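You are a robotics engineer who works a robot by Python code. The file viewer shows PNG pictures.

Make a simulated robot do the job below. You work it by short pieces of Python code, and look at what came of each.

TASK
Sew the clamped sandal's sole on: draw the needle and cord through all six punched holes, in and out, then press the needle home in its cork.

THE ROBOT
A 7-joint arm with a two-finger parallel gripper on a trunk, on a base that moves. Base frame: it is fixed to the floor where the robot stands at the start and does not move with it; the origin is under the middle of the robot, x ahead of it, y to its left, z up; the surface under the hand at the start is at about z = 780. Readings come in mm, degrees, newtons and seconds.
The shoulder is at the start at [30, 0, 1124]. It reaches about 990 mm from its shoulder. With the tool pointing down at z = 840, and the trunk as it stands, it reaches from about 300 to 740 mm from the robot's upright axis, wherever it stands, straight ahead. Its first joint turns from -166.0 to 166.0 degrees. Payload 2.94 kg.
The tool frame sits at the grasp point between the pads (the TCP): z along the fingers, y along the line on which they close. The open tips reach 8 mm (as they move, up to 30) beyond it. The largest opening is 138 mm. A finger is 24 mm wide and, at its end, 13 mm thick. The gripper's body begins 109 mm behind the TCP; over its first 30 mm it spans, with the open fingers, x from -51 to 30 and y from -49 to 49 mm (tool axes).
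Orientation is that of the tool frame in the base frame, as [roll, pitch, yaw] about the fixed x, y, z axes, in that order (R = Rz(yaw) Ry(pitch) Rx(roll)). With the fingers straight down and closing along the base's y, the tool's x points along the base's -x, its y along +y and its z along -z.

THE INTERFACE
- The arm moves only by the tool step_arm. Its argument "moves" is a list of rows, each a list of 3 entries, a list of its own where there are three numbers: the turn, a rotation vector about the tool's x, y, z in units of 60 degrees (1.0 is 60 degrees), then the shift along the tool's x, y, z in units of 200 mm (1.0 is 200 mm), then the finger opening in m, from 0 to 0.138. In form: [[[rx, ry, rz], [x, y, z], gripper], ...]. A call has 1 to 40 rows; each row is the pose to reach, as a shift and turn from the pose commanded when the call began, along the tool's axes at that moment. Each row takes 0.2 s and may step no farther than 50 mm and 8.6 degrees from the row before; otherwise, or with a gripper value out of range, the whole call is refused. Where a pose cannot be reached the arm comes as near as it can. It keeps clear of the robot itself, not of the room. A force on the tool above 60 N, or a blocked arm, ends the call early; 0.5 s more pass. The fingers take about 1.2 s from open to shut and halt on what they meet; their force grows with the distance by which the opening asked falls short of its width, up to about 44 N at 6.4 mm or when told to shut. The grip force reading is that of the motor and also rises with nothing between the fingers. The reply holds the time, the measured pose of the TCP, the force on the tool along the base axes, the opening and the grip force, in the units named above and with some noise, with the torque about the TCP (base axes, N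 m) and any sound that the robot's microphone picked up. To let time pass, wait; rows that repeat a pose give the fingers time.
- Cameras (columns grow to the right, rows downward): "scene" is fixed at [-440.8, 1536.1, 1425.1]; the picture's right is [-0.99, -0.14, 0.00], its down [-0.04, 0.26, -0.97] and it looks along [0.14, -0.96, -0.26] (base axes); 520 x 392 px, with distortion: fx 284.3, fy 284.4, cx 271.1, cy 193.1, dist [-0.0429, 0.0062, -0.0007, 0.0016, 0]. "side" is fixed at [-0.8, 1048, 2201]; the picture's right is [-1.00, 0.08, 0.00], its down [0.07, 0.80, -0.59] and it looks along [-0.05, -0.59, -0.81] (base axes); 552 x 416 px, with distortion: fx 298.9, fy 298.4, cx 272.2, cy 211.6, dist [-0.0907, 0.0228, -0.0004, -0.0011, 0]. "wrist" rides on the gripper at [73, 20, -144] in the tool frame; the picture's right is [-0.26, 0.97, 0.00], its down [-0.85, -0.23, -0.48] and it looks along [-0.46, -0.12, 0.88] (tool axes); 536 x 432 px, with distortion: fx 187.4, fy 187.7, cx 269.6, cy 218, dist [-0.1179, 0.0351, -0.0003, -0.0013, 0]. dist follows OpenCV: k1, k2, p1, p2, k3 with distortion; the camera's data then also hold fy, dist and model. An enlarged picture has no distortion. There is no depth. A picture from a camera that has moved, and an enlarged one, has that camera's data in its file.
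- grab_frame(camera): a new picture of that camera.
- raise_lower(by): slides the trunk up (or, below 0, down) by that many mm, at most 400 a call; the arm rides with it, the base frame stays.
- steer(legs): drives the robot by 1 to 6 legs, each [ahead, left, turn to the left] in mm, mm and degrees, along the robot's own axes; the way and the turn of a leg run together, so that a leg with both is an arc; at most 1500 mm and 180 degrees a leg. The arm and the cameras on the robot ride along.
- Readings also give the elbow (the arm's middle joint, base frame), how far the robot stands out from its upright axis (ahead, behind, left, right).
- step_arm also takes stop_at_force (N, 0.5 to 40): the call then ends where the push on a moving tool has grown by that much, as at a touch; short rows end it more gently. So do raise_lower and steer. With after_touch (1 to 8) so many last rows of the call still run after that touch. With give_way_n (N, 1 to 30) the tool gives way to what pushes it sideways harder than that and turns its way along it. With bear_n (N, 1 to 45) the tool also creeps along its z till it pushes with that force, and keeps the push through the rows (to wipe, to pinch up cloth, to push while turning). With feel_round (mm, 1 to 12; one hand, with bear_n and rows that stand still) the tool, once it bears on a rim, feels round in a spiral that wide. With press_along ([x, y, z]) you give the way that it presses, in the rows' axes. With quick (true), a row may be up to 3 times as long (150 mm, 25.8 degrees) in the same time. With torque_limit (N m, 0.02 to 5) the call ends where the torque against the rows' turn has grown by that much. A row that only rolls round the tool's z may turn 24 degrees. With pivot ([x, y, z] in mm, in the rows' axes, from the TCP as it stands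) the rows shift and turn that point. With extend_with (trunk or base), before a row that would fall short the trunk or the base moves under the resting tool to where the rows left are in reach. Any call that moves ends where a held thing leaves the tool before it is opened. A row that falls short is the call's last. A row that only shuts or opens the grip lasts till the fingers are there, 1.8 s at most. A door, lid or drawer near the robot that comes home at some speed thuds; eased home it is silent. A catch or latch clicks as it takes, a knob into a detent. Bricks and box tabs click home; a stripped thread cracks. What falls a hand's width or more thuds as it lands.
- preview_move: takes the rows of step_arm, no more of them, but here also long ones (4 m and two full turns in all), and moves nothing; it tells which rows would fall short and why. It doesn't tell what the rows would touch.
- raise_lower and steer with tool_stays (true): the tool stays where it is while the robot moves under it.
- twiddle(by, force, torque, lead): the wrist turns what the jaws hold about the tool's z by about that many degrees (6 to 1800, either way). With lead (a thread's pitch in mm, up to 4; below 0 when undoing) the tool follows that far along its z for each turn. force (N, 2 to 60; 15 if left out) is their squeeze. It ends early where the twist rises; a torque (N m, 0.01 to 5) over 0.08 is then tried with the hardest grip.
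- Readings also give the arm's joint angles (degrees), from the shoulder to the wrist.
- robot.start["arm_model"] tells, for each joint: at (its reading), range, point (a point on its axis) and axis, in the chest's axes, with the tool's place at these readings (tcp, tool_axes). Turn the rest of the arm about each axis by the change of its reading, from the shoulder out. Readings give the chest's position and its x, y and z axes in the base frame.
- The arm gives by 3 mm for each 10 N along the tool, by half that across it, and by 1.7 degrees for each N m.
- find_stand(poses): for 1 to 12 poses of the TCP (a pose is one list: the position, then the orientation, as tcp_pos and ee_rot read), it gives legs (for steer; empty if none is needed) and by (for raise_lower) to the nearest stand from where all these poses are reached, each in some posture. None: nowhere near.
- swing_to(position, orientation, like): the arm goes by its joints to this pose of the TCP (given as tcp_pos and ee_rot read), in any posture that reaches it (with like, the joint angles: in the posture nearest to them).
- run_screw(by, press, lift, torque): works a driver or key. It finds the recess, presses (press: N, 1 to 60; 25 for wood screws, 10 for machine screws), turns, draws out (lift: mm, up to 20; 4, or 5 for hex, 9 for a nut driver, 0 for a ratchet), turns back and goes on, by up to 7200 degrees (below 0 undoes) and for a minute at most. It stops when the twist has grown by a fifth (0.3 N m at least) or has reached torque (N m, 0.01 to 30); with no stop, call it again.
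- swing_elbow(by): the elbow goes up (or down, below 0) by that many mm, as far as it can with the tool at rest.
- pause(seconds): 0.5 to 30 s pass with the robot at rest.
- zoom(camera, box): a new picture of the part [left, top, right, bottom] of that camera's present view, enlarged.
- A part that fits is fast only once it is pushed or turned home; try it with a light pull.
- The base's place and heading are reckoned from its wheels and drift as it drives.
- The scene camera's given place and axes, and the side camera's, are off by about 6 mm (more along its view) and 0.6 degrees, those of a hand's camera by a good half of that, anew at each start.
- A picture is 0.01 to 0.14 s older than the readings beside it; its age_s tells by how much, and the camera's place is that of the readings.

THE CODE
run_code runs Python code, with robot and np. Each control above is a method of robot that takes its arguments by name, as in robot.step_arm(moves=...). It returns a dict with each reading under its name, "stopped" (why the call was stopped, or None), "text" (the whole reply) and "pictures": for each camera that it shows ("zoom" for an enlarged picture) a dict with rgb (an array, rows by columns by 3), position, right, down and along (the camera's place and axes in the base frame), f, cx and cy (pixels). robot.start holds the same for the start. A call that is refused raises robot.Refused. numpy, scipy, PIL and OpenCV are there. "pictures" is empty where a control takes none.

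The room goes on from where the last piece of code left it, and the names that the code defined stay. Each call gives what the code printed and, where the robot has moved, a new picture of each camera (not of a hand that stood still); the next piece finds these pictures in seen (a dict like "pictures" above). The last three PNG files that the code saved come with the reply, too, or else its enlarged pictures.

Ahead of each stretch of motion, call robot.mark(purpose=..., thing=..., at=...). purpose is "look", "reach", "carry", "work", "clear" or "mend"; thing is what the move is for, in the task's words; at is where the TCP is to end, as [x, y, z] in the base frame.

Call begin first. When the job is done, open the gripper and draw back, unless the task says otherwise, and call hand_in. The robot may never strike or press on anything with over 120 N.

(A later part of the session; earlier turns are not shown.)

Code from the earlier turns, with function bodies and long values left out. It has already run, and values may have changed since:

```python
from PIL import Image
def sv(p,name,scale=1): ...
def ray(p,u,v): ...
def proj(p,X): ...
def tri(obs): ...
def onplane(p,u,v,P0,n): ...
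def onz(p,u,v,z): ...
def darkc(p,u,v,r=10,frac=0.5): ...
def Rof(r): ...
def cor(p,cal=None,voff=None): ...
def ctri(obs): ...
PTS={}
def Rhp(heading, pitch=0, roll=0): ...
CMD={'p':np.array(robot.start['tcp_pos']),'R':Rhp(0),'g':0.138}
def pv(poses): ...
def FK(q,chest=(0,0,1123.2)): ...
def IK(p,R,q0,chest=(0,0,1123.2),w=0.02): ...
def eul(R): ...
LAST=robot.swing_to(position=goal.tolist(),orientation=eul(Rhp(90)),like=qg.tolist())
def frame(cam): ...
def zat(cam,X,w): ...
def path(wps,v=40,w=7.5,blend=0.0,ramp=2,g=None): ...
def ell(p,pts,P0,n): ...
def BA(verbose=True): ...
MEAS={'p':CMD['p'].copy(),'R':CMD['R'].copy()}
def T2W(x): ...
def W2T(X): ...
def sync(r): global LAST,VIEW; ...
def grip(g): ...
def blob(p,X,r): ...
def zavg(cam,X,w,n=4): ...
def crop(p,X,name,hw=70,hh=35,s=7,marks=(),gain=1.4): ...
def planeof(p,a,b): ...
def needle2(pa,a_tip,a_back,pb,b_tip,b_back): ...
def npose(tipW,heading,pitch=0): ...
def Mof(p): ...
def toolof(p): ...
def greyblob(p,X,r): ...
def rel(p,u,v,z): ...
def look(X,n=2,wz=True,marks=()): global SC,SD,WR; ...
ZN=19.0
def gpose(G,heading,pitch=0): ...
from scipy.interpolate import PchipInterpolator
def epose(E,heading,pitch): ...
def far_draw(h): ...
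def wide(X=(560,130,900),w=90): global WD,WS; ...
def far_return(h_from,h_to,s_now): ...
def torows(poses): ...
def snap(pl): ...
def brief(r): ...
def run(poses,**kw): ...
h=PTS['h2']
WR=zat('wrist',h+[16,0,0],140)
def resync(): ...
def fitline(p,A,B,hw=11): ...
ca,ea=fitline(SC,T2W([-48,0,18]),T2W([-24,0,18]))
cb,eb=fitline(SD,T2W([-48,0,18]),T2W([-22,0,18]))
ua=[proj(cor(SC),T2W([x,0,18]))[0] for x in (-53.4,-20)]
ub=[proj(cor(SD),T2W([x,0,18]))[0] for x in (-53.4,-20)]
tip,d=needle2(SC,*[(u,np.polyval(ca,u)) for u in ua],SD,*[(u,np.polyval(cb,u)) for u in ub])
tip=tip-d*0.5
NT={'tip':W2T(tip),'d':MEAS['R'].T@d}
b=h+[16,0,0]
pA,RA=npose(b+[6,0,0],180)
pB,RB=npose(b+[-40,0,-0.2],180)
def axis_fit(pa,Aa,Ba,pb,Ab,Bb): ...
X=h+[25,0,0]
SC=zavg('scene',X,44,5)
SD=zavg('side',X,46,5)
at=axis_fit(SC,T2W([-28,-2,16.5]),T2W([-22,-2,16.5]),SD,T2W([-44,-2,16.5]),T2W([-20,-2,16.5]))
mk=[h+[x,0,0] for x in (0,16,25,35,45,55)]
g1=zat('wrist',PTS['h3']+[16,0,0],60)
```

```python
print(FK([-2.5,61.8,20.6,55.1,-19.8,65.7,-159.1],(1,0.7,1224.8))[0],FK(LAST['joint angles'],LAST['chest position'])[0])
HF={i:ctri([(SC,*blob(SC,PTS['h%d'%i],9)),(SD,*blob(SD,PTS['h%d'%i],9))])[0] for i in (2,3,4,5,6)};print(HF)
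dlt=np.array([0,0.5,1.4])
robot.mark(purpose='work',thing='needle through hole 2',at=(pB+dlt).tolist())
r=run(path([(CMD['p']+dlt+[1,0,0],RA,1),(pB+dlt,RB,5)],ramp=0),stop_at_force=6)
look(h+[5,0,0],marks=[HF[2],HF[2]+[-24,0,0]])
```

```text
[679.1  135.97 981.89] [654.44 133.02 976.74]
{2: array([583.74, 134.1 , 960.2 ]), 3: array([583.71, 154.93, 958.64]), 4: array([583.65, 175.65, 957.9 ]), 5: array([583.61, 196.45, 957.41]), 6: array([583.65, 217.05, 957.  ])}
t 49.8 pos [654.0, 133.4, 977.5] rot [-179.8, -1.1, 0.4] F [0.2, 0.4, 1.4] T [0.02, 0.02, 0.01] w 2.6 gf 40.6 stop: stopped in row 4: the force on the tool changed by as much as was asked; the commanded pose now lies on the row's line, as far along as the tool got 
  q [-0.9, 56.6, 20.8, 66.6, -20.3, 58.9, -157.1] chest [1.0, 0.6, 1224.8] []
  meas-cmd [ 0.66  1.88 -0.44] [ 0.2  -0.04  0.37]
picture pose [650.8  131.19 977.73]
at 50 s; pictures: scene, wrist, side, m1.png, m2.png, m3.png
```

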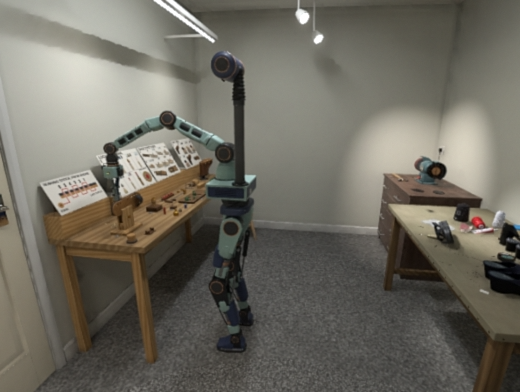

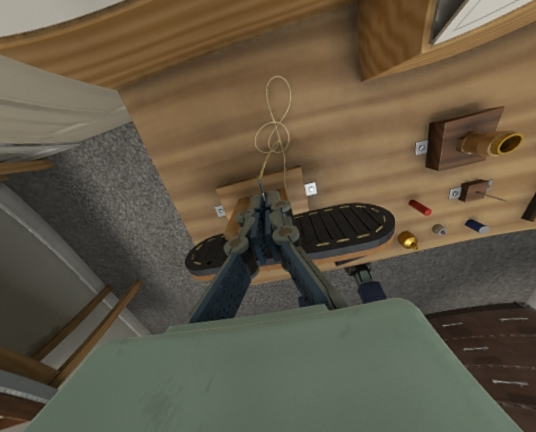

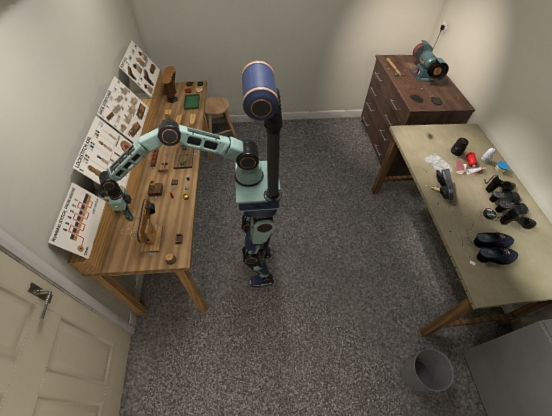

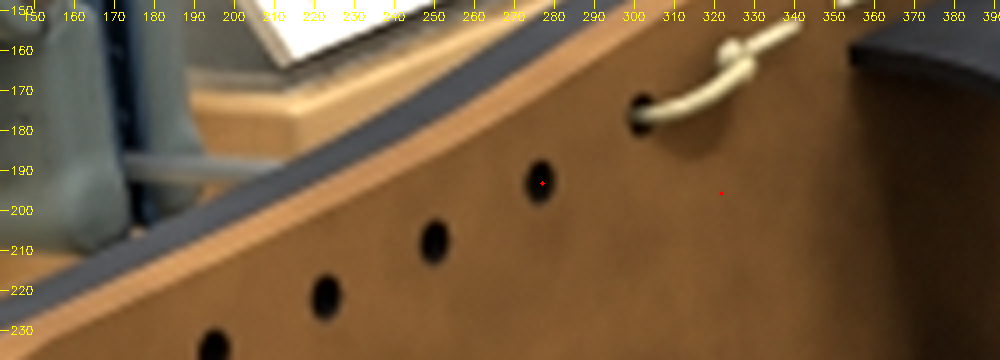

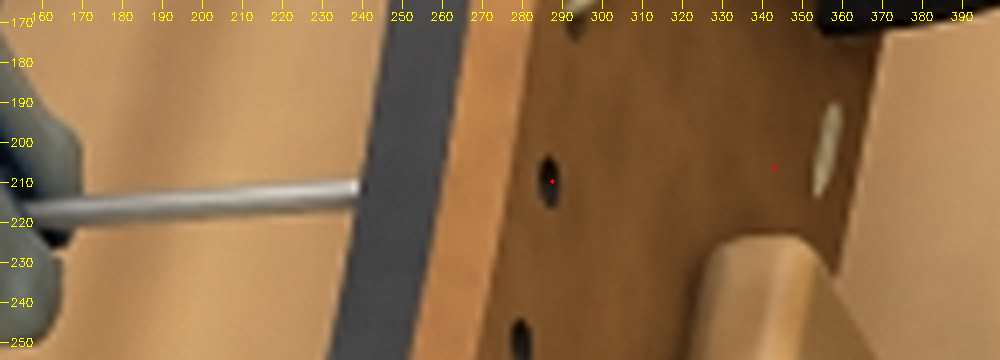

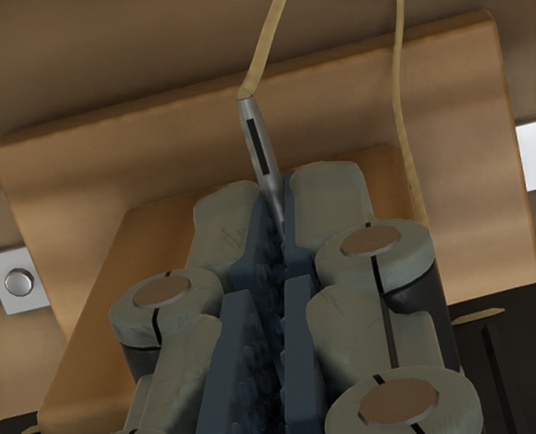

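```python
X=h+[45,0,0];SC=zavg('scene',X,44,6);SD=zavg('side',X,46,6)
H2=ctri([(SC,*blob(SC,PTS['h2'],9)),(SD,*blob(SD,PTS['h2'],9))])[0];print(H2)
mk=[H2+[x,0,0] for x in (0,16,25,35,45,55,90,97)]
crop(SC,h+[65,0,0],'m1.png',hw=70,hh=25,s=7,marks=mk);crop(SD,h+[30,0,0],'m2.png',hw=80,hh=25,s=6,marks=mk)
cb,eb=fitline(SD,H2+[24,0,0],H2+[48,0,0]);print([ (x,round(np.polyval(cb,proj(cor(SD),H2+[x,0,0])[0])-proj(cor(SD),H2+[x,0,0])[1],2)) for x in (16,24,48)])
g1=zat('wrist',PTS['h3']+[16,0,-10],200);im=np.clip((np.asarray(g1['rgb'],float)/255)**0.55*255,0,255).astype(np.uint8);Image.fromarray(im).resize((1072,868),Image.LANCZOS).save('m3.png')
```

```text
[583.91 133.86 960.06]
[(16, np.float64(-0.74)), (24, np.float64(-0.63)), (48, np.float64(-0.31))]
at 50 s; pictures: m1.png, m2.png, m3.png
```

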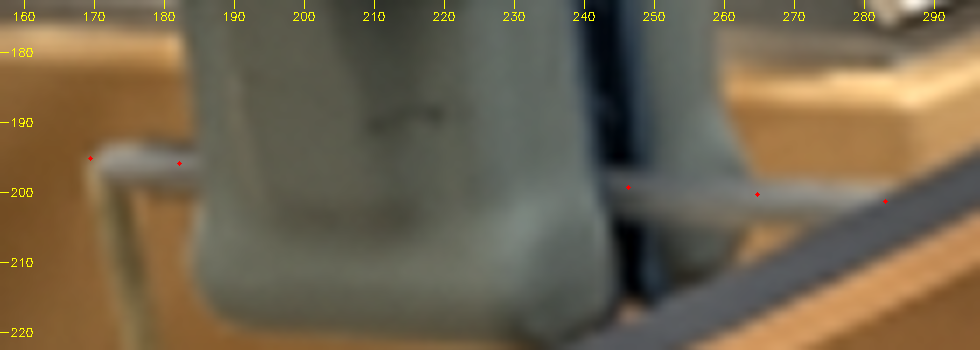

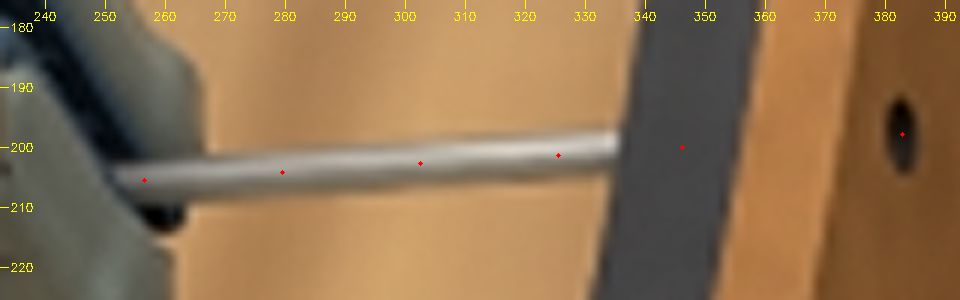

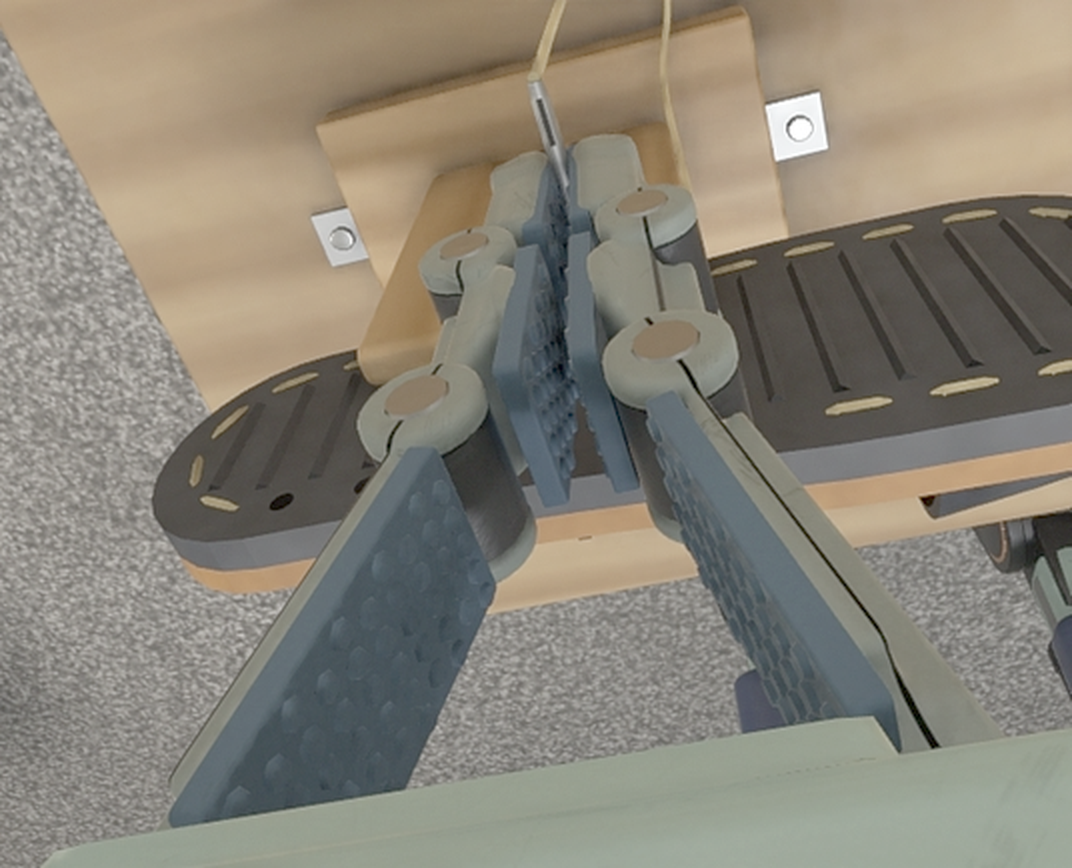

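```python
robot.mark(purpose='mend',thing='needle tip at hole 2',at=(CMD['p']+[1.5,1.1,1.2]).tolist())
r=run([(CMD['p']+[1.5,1.1,1.2],CMD['R'],0.0)])
X=h+[45,0,0];SC=zavg('scene',X,44,6);SD=zavg('side',X,46,6)
crop(SC,h+[65,0,0],'m1.png',hw=70,hh=25,s=7,marks=mk);crop(SD,h+[30,0,0],'m2.png',hw=80,hh=25,s=6,marks=mk)
def offs(p,H,x0,x1,xs):
    c,e=fitline(p,H+[x0,0,0],H+[x1,0,0]);return np.array([np.polyval(c,proj(cor(p),H+[x,0,0])[0])-proj(cor(p),H+[x,0,0])[1] for x in xs]),round(e,2)
print(offs(SD,H2,24,48,(16,24,48)),np.array(blob(SC,H2,9))-proj(cor(SC),H2),np.array(blob(SD,H2,9))-proj(cor(SD),H2))
```

```text
t 50.8 pos [654.4, 133.6, 976.7] rot [-179.8, -1.1, 0.4] F [0.4, 0.6, -0.6] T [0.02, -0.01, 0.02] w 2.6 gf 40.8 stop: None 
  q [-1.1, 56.9, 20.8, 65.8, -20.3, 59.4, -157.2] chest [1.3, 0.7, 1224.8] []
  meas-cmd [-0.44  0.98 -2.44] [ 0.2  -0.04  0.37]
(array([0.42, 0.48, 0.65]), np.float64(0.04)) [-0.04  0.05] [-0.09  0.08]
at 51 s; pictures: scene, wrist, side, m1.png, m2.png
```

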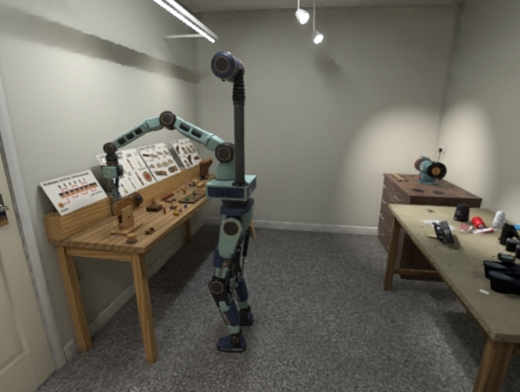

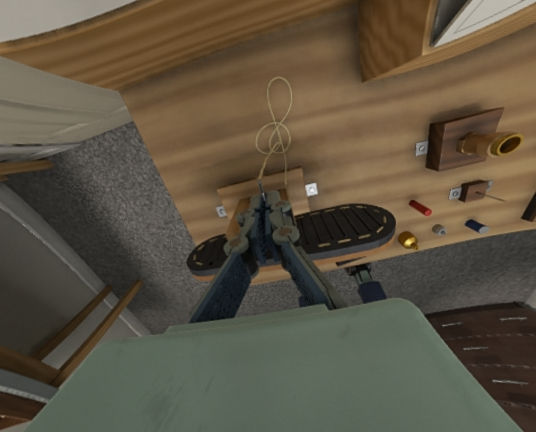

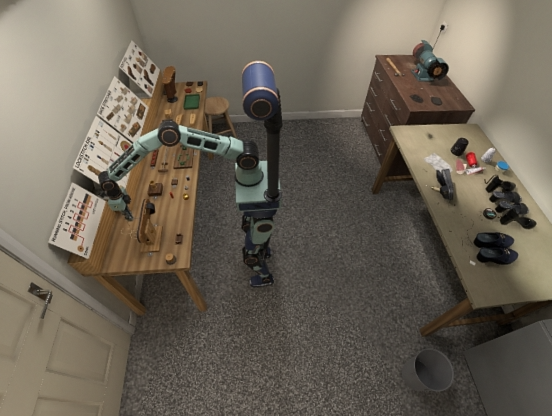

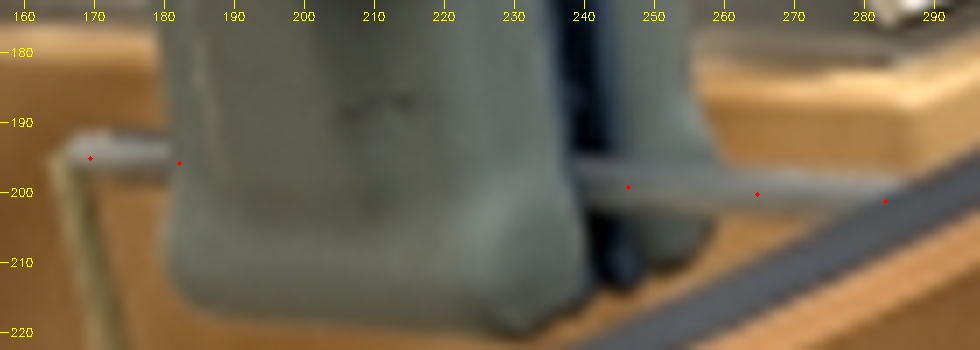

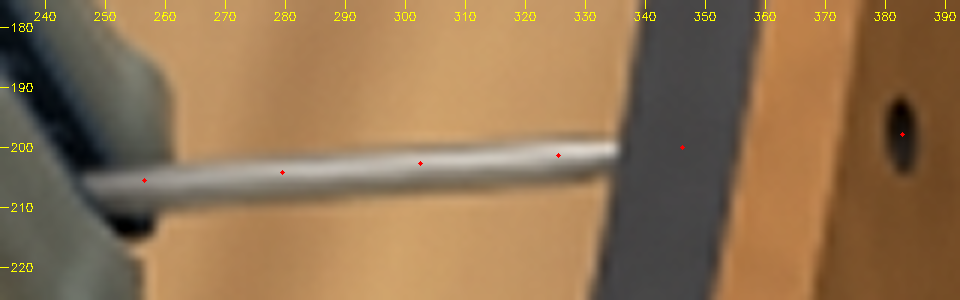

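```python
tgt=CMD['p']+[-41,0,0]
robot.mark(purpose='work',thing='needle through hole 2',at=tgt.tolist())
r=run(path([(CMD['p']+[-6,0,0],CMD['R'],2),(tgt,CMD['R'],5)],ramp=0),stop_at_force=10)
look(h+[5,0,0],marks=[H2,H2+[-24,0,0]])
```

```text
t 53.3 pos [613.1, 134.3, 978.4] rot [-179.8, -1.1, 0.4] F [-0.5, -0.1, 0.6] T [0.0, 0.03, 0.01] w 2.6 gf 40.5 stop: None 
  q [0.1, 50.6, 21.1, 78.5, -20.4, 53.4, -154.4] chest [1.3, 0.6, 1224.8] []
  meas-cmd [-0.74  1.68 -0.74] [ 0.2  -0.04  0.37]
picture pose [610.91 132.71 978.24]
at 54 s; pictures: scene, wrist, side, m1.png, m2.png, m3.png
```

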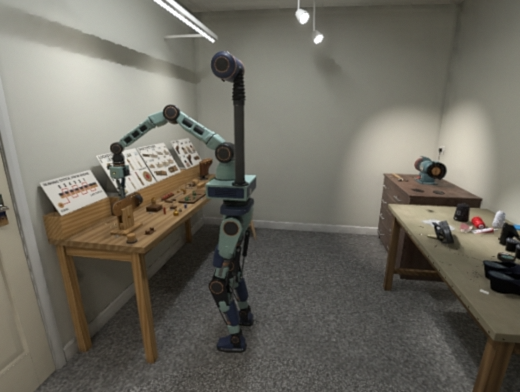

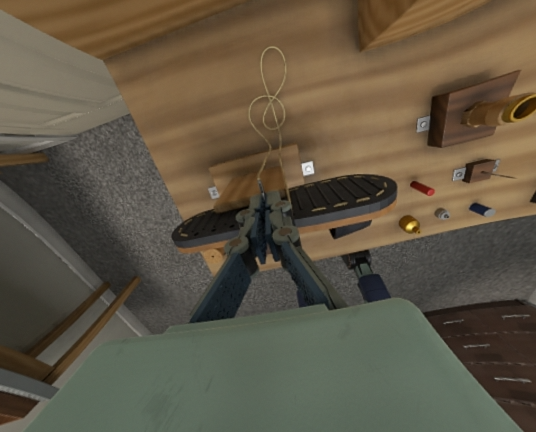

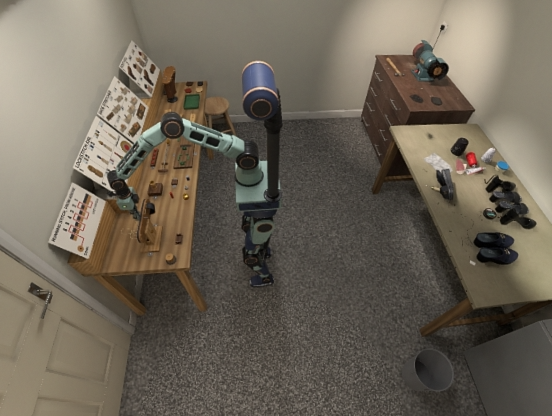

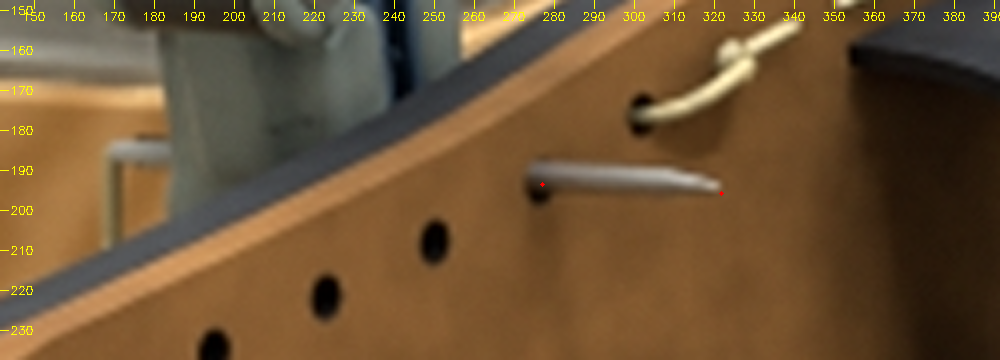

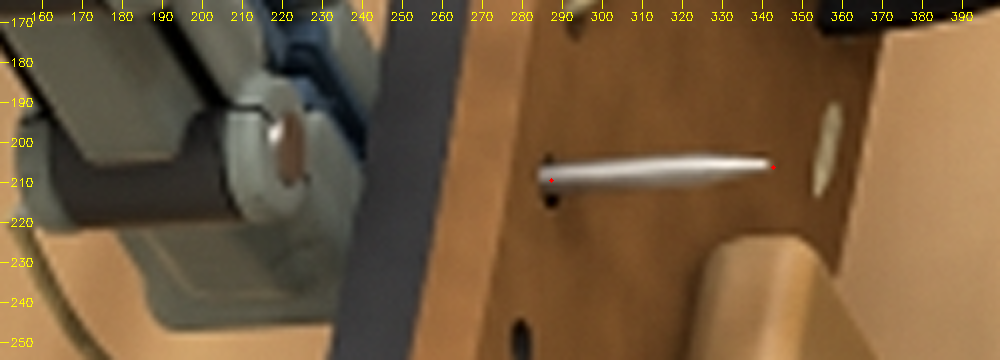

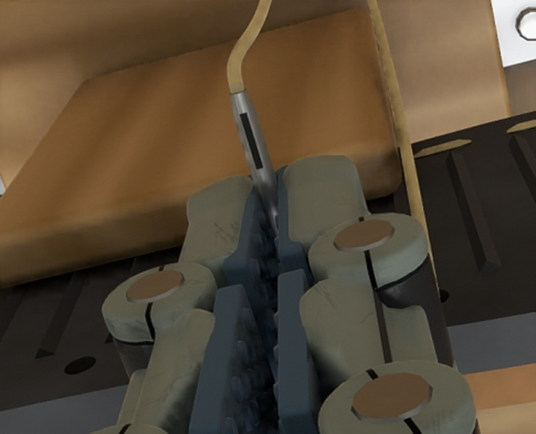

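```python
p0=CMD['p'].copy();print(p0)
robot.mark(purpose='reach',thing='needle point at hole 2',at=[569.5,p0[1],981])
r=run([(p0+[0,0,-0.6],CMD['R'],0.013),(p0+[0.5,0,0],CMD['R'],0.013)]+path([(p0+[1,0,34],Rhp(180)),([569.3,p0[1],p0[2]+33],Rhp(180))],v=20,blend=0.5,ramp=1,g=0.013))
look(h+[10,0,0],n=3,marks=[H2,H2+[-24,0,0],H2+[57,0,0]])
```

```text
[613.84 132.62 979.14]
t 55.8 pos [568.9, 134.2, 1010.9] rot [-180.0, -0.2, 0.4] F [-0.3, -0.5, -0.4] T [-0.01, 0.04, 0.04] w 12.8 gf 0.1 stop: None 
  q [1.6, 42.5, 22.8, 88.3, -19.2, 52.9, -152.9] chest [1.2, 0.6, 1224.8] []
  meas-cmd [-0.4   1.58 -1.24] [ 0.  -0.2  0.4]
picture pose [ 566.41  131.19 1011.04]
at 56 s; pictures: scene, wrist, side, m1.png, m2.png, m3.png
```

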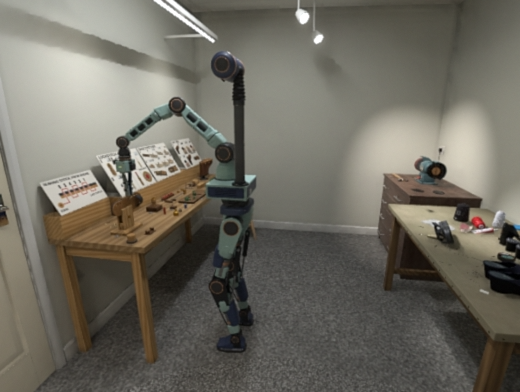

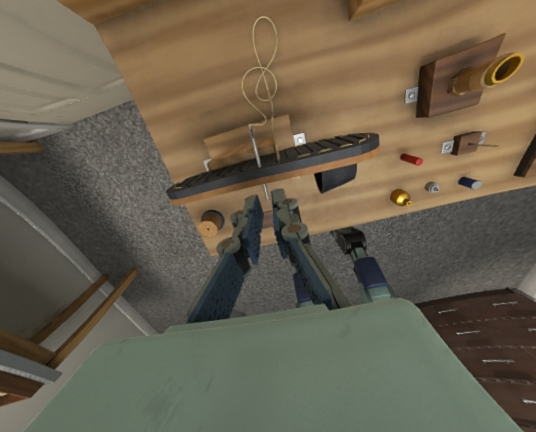

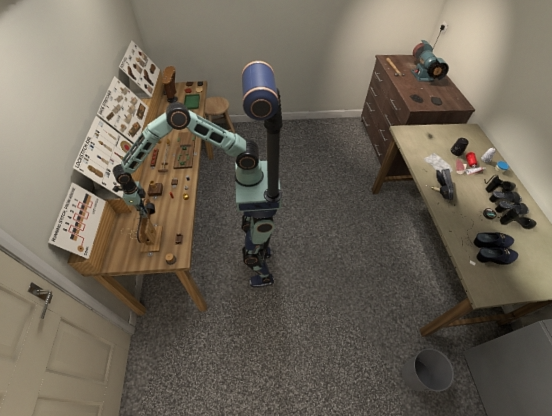

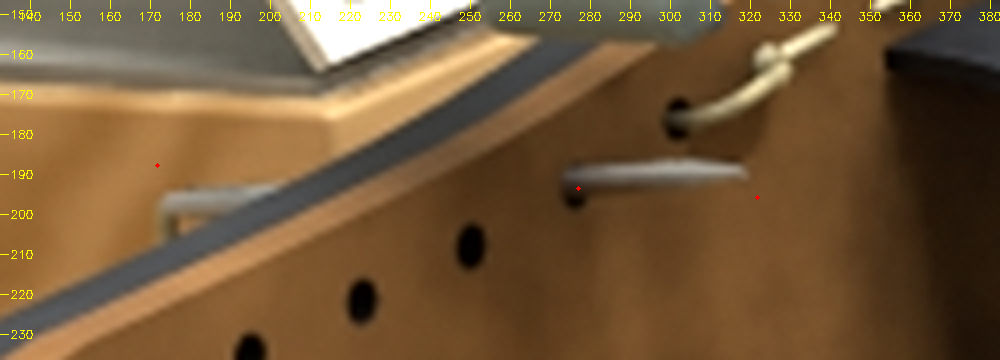

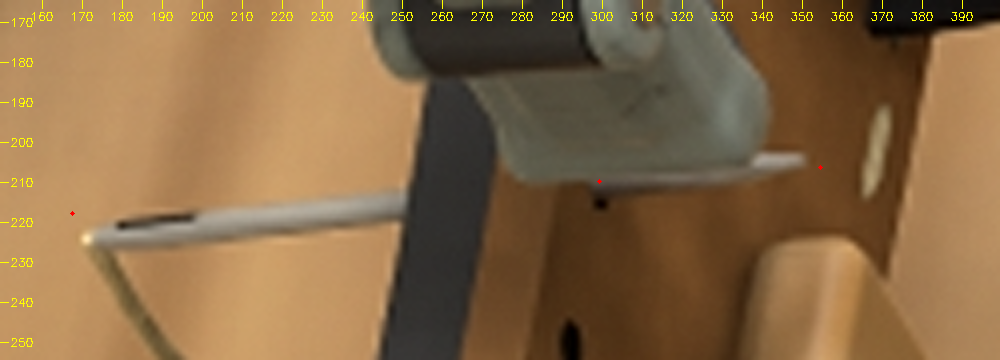

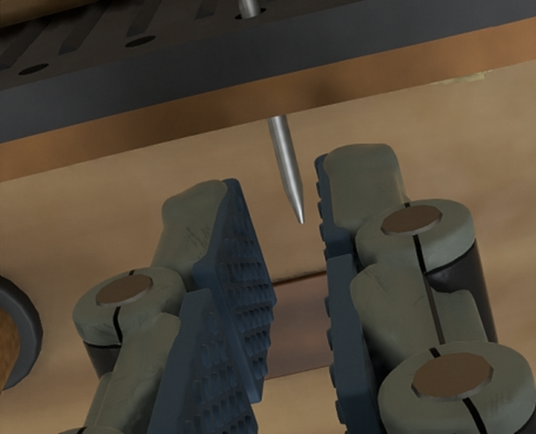

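```python
print('face',rel(WR,268,118,h[2]+11),'needle',rel(WR,277,118,h[2]+1.5),rel(WR,302,223,h[2]+3.3))
tip,d=needle2(SC,(319.5,189.7),(175,197.5),SD,(351,204.5),(174,224.3))
pG,RG=gpose([569.6,132.6,963.0],180,0);print(pG)
r=run(path([(pG,RG)],v=8,ramp=1),stop_at_force=5)
look(h+[0,0,0],n=2,marks=[H2])
```

```text
face [16.7  -1.04 40.14] needle [13.34 -0.64 49.64] [-7.28 -1.43 47.79]
tip [559.92 135.23 963.67] res [0.11 0.11] heading 178.9831398300398 pitch 6.106832589908355 back pt [639.86 133.91 955.16]
  in tool: tip [-9.13 -1.09 47.2 ] back [70.76  0.79 55.99]
[569.6 132.6 982. ]
t 57.4 pos [569.2, 134.2, 982.0] rot [-180.0, -0.1, 0.4] F [-0.2, -0.6, 0.7] T [-0.02, -0.02, -0.04] w 12.8 gf 0.1 stop: None 
  q [1.1, 45.4, 22.0, 88.6, -20.4, 50.0, -152.1] chest [1.2, 0.6, 1224.8] []
  meas-cmd [-0.4  1.6  0. ] [ 0.  -0.1  0.4]
picture pose [568.68 132.47 981.45]
at 57 s; pictures: scene, wrist, side, m1.png, m2.png, m3.png
```

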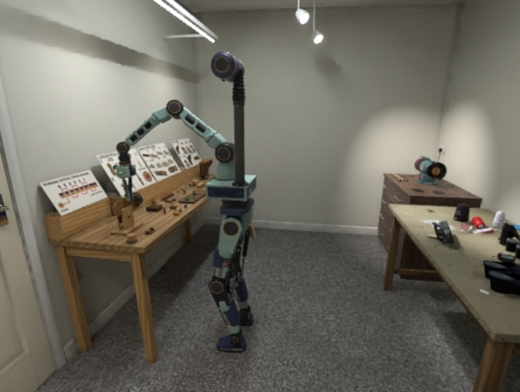

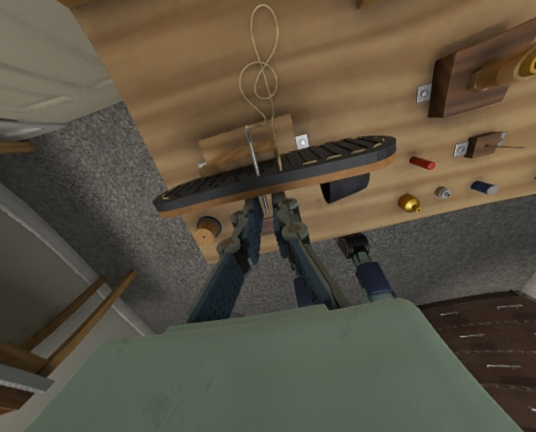

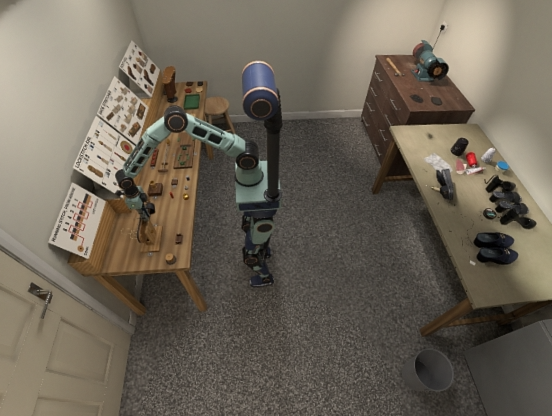

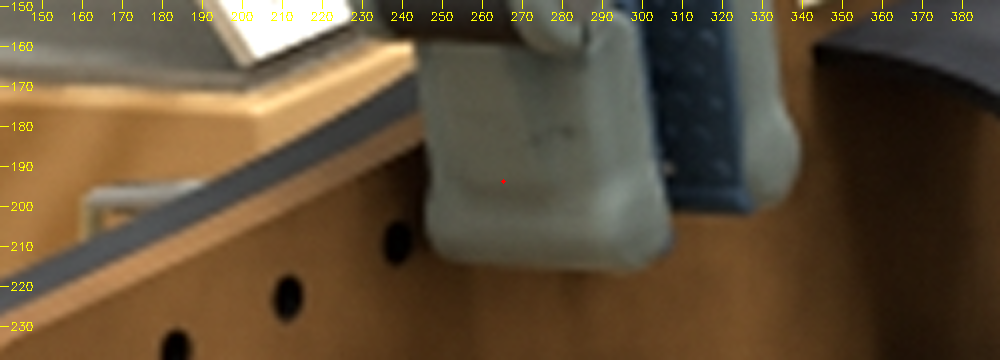

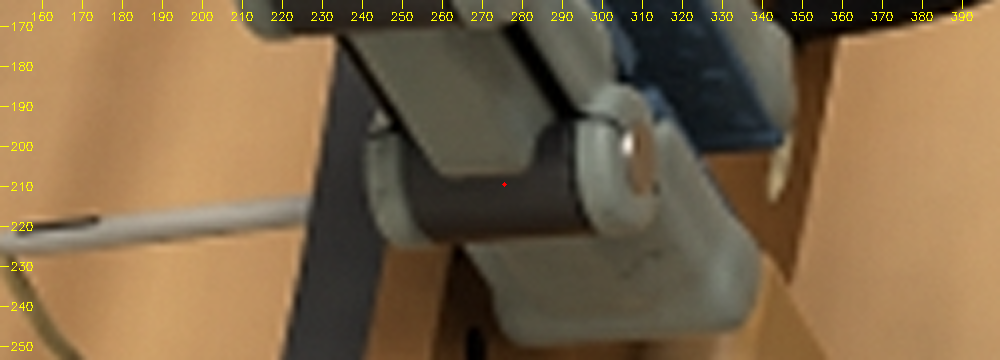

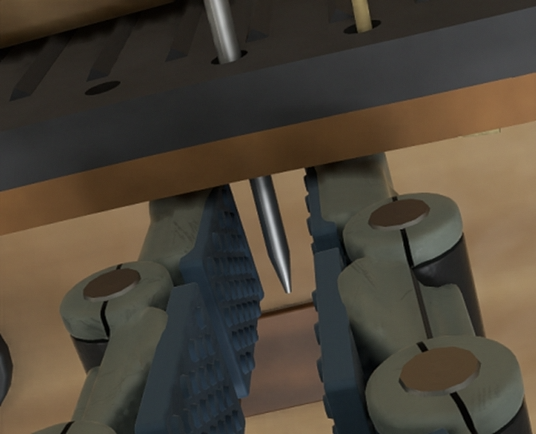

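```python
def ndir(hd,th): return -Rhp(hd,th)[:,0]
def pull_out(hd,th0,rho0,pull,th1=-4.5):
    G0=CMD['p']+CMD['R']@[0,0,ZN];Cc=G0-rho0*ndir(hd,th0);wp=[]
    for t in (0.33,0.66,1):
        th=th0+(th1-th0)*t;wp.append(gpose(Cc+(rho0+pull*t)*ndir(hd,th),hd,th-th0))
    return wp,Cc
print('tip',rel(WR,290,293,h[2]+3.5),'face',rel(WR,250,180,h[2]+11))
wp,Cc=pull_out(180,6.1,22.7,45.5);print(Cc)
robot.mark(purpose='work',thing='draw needle through hole 2',at=wp[-1][0].tolist())
r=grip(0.0);assert 2<r['grip_width']<4
r=run(path(wp,v=8,ramp=1),stop_at_force=10)
look(h+[-25,0,0],n=2,marks=[H2,H2+[-69,0,-6]])
```

```text
tip [-8.13 -1.34 18.01] face [15.77 -1.08 10.53]
[592.17 132.6  960.59]
t 58.2 pos [569.1, 134.1, 981.8] rot [-180.0, -0.1, 0.4] F [-0.12, -0.09, -0.13] T [0.0, 0.01, 0.0] w 2.8 gf 40.3 stop: None 
  q [1.1, 45.4, 22.0, 88.6, -20.4, 50.0, -152.1] chest [1.2, 0.6, 1224.8] []
  meas-cmd [-0.5  1.5 -0.2] [ 0.  -0.1  0.4]
t 60.7 pos [520.4, 134.2, 973.5] rot [-179.8, -10.7, 0.1] F [-0.1, -0.3, -0.3] T [0.01, 0.0, -0.02] w 2.8 gf 40.2 stop: None 
  q [-3.2, 34.6, 16.8, 111.0, -27.2, 27.7, -140.5] chest [1.1, 0.6, 1224.7] []
  meas-cmd [-0.29  1.6  -0.41] [ 0.2  -0.1   0.14]
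picture pose [517.94 132.86 973.5 ]
at 61 s; pictures: scene, wrist, side, m1.png, m2.png, m3.png
```

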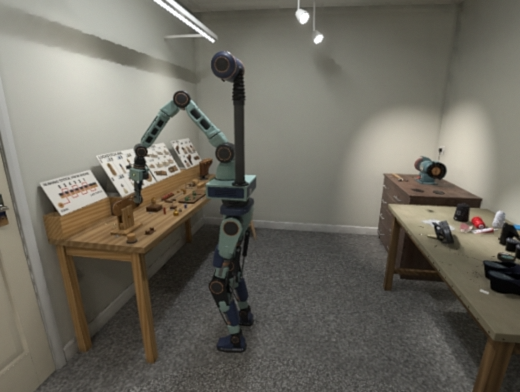

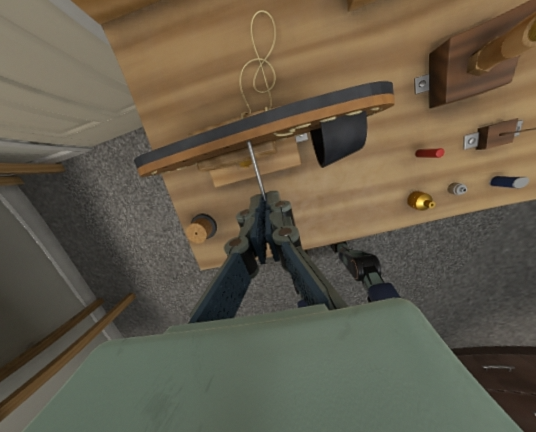

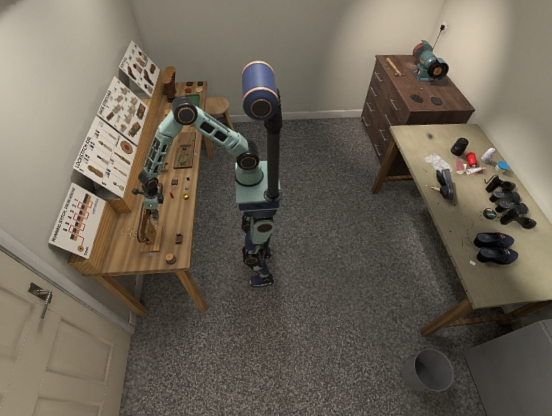

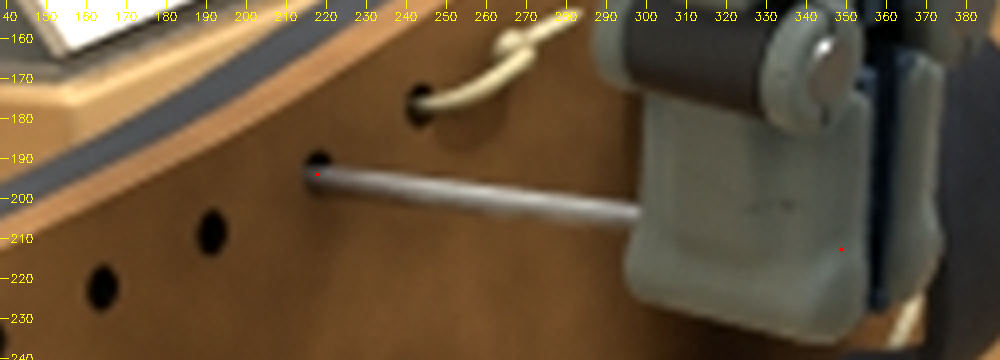

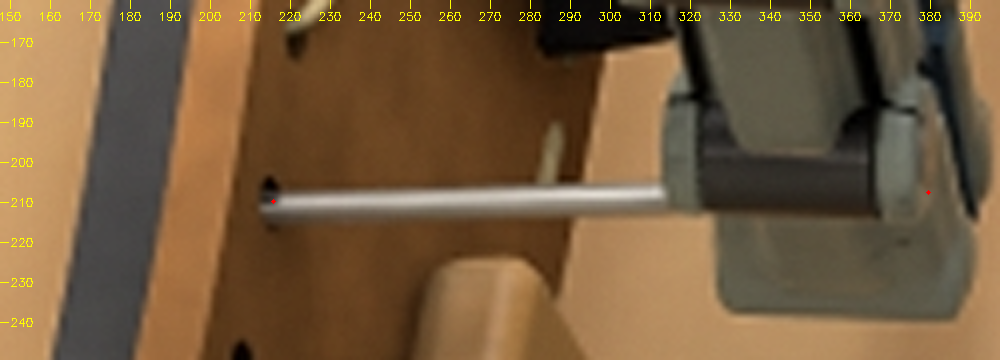

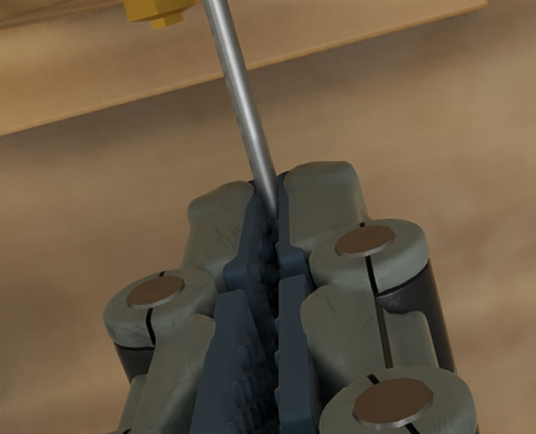

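```python
pG,RG=gpose([569.0,132.8,955.4],180,-13.5)
robot.mark(purpose='reach',thing='needle near its eye',at=pG.tolist())
r=run([(CMD['p'],CMD['R'],0.013)]+path([(pG,RG)],v=9,w=4,ramp=1,g=0.013))
look(h+[-25,0,0],n=3,marks=[H2])
```

```text
t 62.8 pos [564.2, 133.3, 972.8] rot [-179.8, -13.5, 0.2] F [0.7, 1.0, 0.3] T [0.04, -0.02, -0.01] w 12.8 gf 0.0 stop: None 
  q [-3.3, 38.2, 16.0, 104.5, -28.8, 28.0, -141.0] chest [1.2, 0.6, 1224.8] []
  meas-cmd [-0.36  0.5  -1.08] [0.19 0.   0.25]
picture pose [563.83 131.39 972.71]
at 63 s; pictures: scene, wrist, side, m1.png, m2.png, m3.png
```

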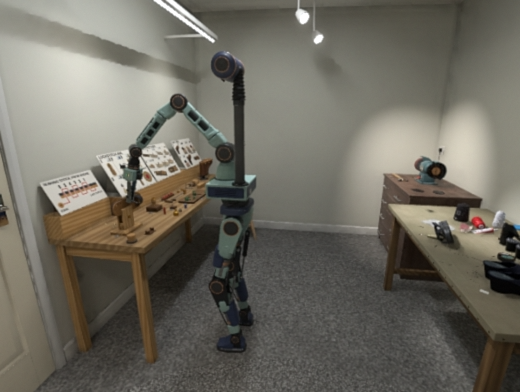

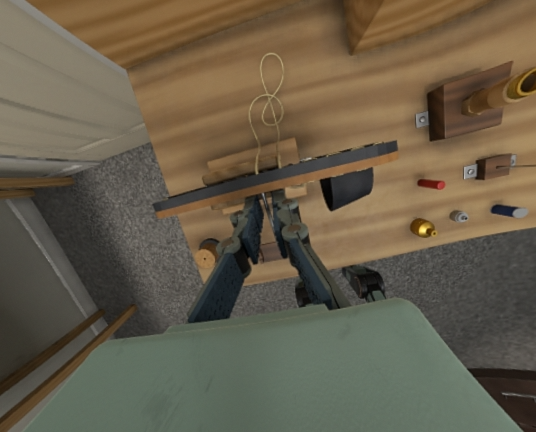

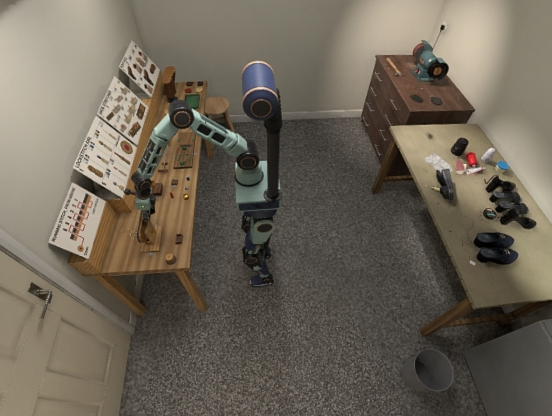

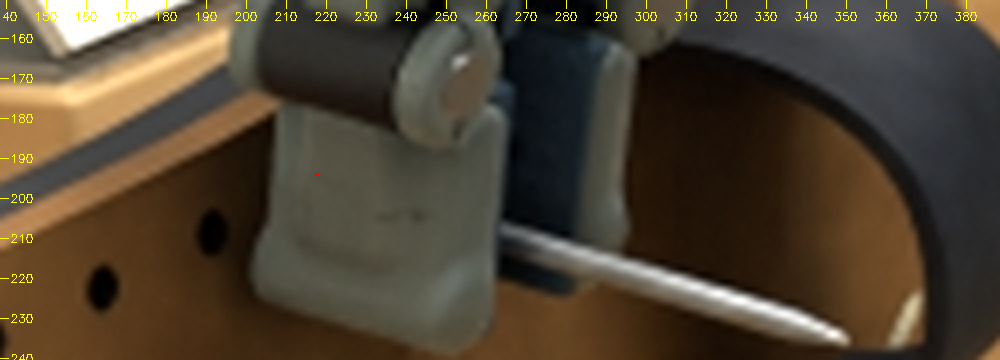

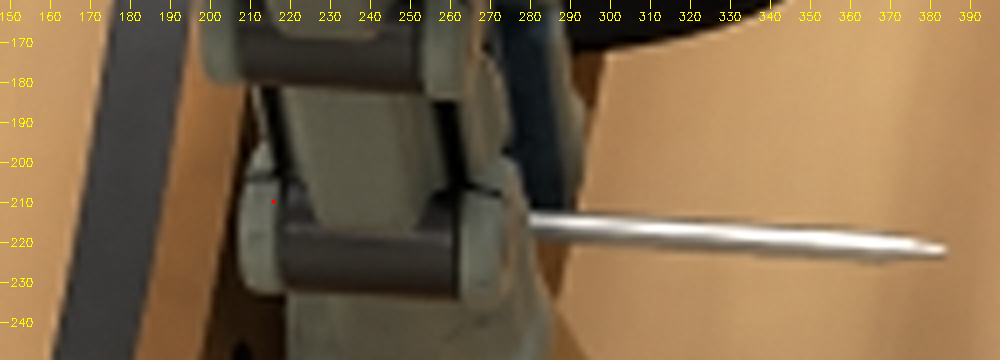

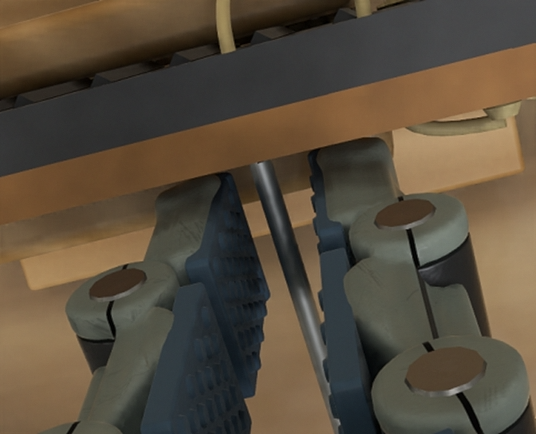

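```python
tip,d=needle2(SC,(351,236),(266,209.5),SD,(384,222),(282,215))
def near_draw(h):
    S=[15,60,150,300,480,700,850]
    dx=PchipInterpolator(S,[-15,-48,-80,-100,-110,-115,-120]);dy=PchipInterpolator(S,[0,8,50,135,235,365,450])
    pt=PchipInterpolator(S,[0,4,11,22,38,64,82]);hd=PchipInterpolator(S,[180,170,150,120,90,66,60])
    def f(s):
        x,y=float(dx(s)),float(dy(s));return epose(h+[x,y,np.sqrt(max(0,s*s-x*x-y*y))],float(hd(s)),float(pt(s)))
    return f
nd=near_draw(np.array([584.5,132.8,960.4]))
def chk(wp,q=None):
    q=np.array(LAST['joint angles']) if q is None else q
    for p,R in wp:
        q0=q.copy();q0[2]=0.5*q[2]-8
        q,e=IK(p,R,q0,chest=LAST['chest position']);print(p,q,round(e,2))
    return q
q=chk([nd(s) for s in (15,60,150,300,480,600,700,780,840)])
h3=PTS['h3']
ret=[epose([480,330,1510],38,42),epose([495,120,1330],12,10),epose([497,92,1130],0,2),epose([495,125,1000],0,0),epose(h3+[-88,-1,0],0,0)]
chk(ret,q)
r=pv([nd(s) for s in (15,60,150,300,480,600,700,780,830)]+ret)
```

```text
tip [516.71 132.33 941.49] res [0.37 0.37] heading -179.04012659886968 pitch -14.96332626908416 back pt [559.17 133.7  953.4 ]
  in tool: tip [-53.49   0.87  19.36] back [-9.41 -0.36 17.69]
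[542.  132.8 979.4] [  -2.11   41.41   17.07   95.44  -15.78   45.53 -153.72] 0.01
[ 510.79  145.33 1016.37] [  -8.07   35.81   10.47   97.     -5.5    51.37 -149.65] 0.0
[ 484.26  194.48 1100.92] [ -15.81   29.84    3.85   91.45    7.     66.14 -133.98] 0.0
[ 475.31  283.72 1236.86] [ -22.72   25.08   -1.78   78.25   22.77   81.03 -103.38] 0.01
[ 474.5   377.77 1396.13] [-29.52  17.89  -5.91  69.02  36.91  78.1  -68.79] 0.0
[ 472.22  440.68 1497.48] [-37.6   12.81  -8.29  66.78  39.82  64.33 -50.38] 0.0
[ 467.46  493.21 1579.58] [-46.39  11.33 -10.11  63.12  36.49  50.34 -37.28] 0.0
[ 462.11  534.3  1644.77] [-53.56  13.63 -12.78  56.11  32.25  41.75 -28.31] 0.0
[ 457.73  564.78 1693.28] [-57.85  17.55 -15.3   47.97  29.72  37.11 -22.55] 0.0
[ 486.09  334.75 1542.52] [-55.93   6.59 -24.25  61.4    6.51  70.71  -4.95] 0.01
[ 518.26  124.94 1353.49] [-39.31  13.44 -31.57  75.31   7.55  83.18  -3.19] 0.0
[ 523.82   92.   1149.95] [-32.48  23.53 -28.2   95.11  12.04  62.41   1.04] 0.0
[ 522.5  125.  1019. ] [-30.01  35.35 -20.99  99.47  16.16  48.17   1.69] 0.0
[523.67 153.36 977.42] [-30.93  40.39 -18.46  98.29  17.15  44.12   4.17] 0.0
every row is in reach
at 63 s; pictures: scene, wrist, side
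```

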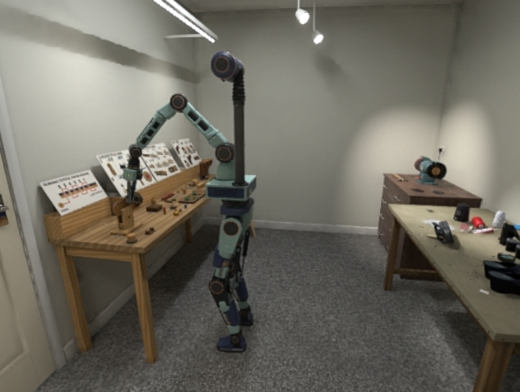

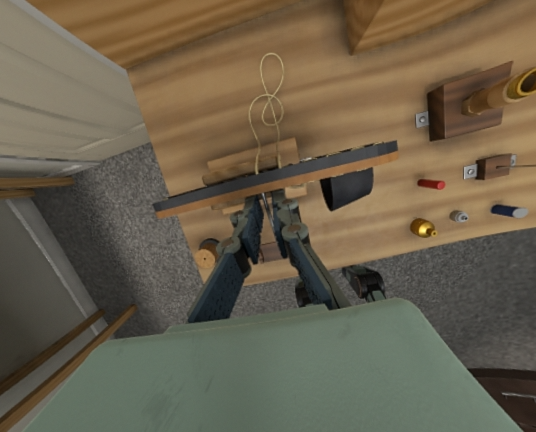

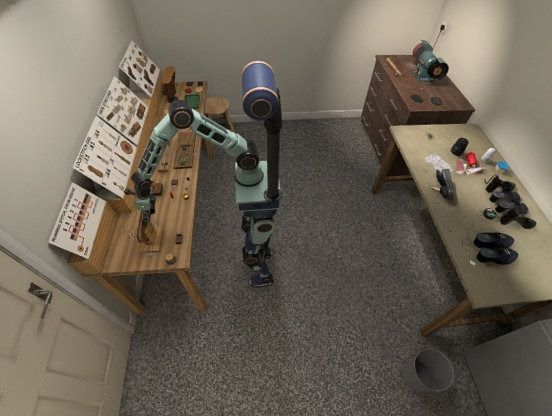

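```python
robot.mark(purpose='work',thing='draw cord through hole 2',at=nd(450)[0].tolist())
r=grip(0.0);assert 2<r['grip_width']<4
wp=[(*gpose([562.5,132.8,960.4],180,0.5),6),(*nd(15),14)]+[(*nd(s),25 if s<100 else 38) for s in (35,60,100,150,220,300,380,450)]
r=run(path(wp,blend=0.4,ramp=1,w=8))
wide((620,130,900),w=80)
```

```text
t 63.6 pos [564.5, 133.4, 972.8] rot [-179.8, -13.5, 0.2] F [0.06, -0.13, -0.13] T [0.01, 0.06, 0.02] w 2.8 gf 40.4 stop: None 
  q [-3.3, 38.2, 16.0, 104.4, -28.8, 28.0, -141.0] chest [1.2, 0.6, 1224.8] []
  meas-cmd [-0.06  0.6  -1.08] [0.19 0.   0.25]
t 67.8 pos [475.8, 361.0, 1366.9] rot [179.8, 35.1, -85.8] F [0.9, 0.1, -0.4] T [0.05, 0.04, 0.03] w 2.8 gf 40.9 stop: None 
  q [-7.7, 20.6, 23.8, 69.9, 24.1, 76.6, -68.0] chest [1.5, 0.6, 1224.5] []
  meas-cmd [ 1.06 -1.38 -3.14] [0.04 0.17 0.09]
at 68 s; pictures: scene, wrist, side, m1.png, m2.png
```

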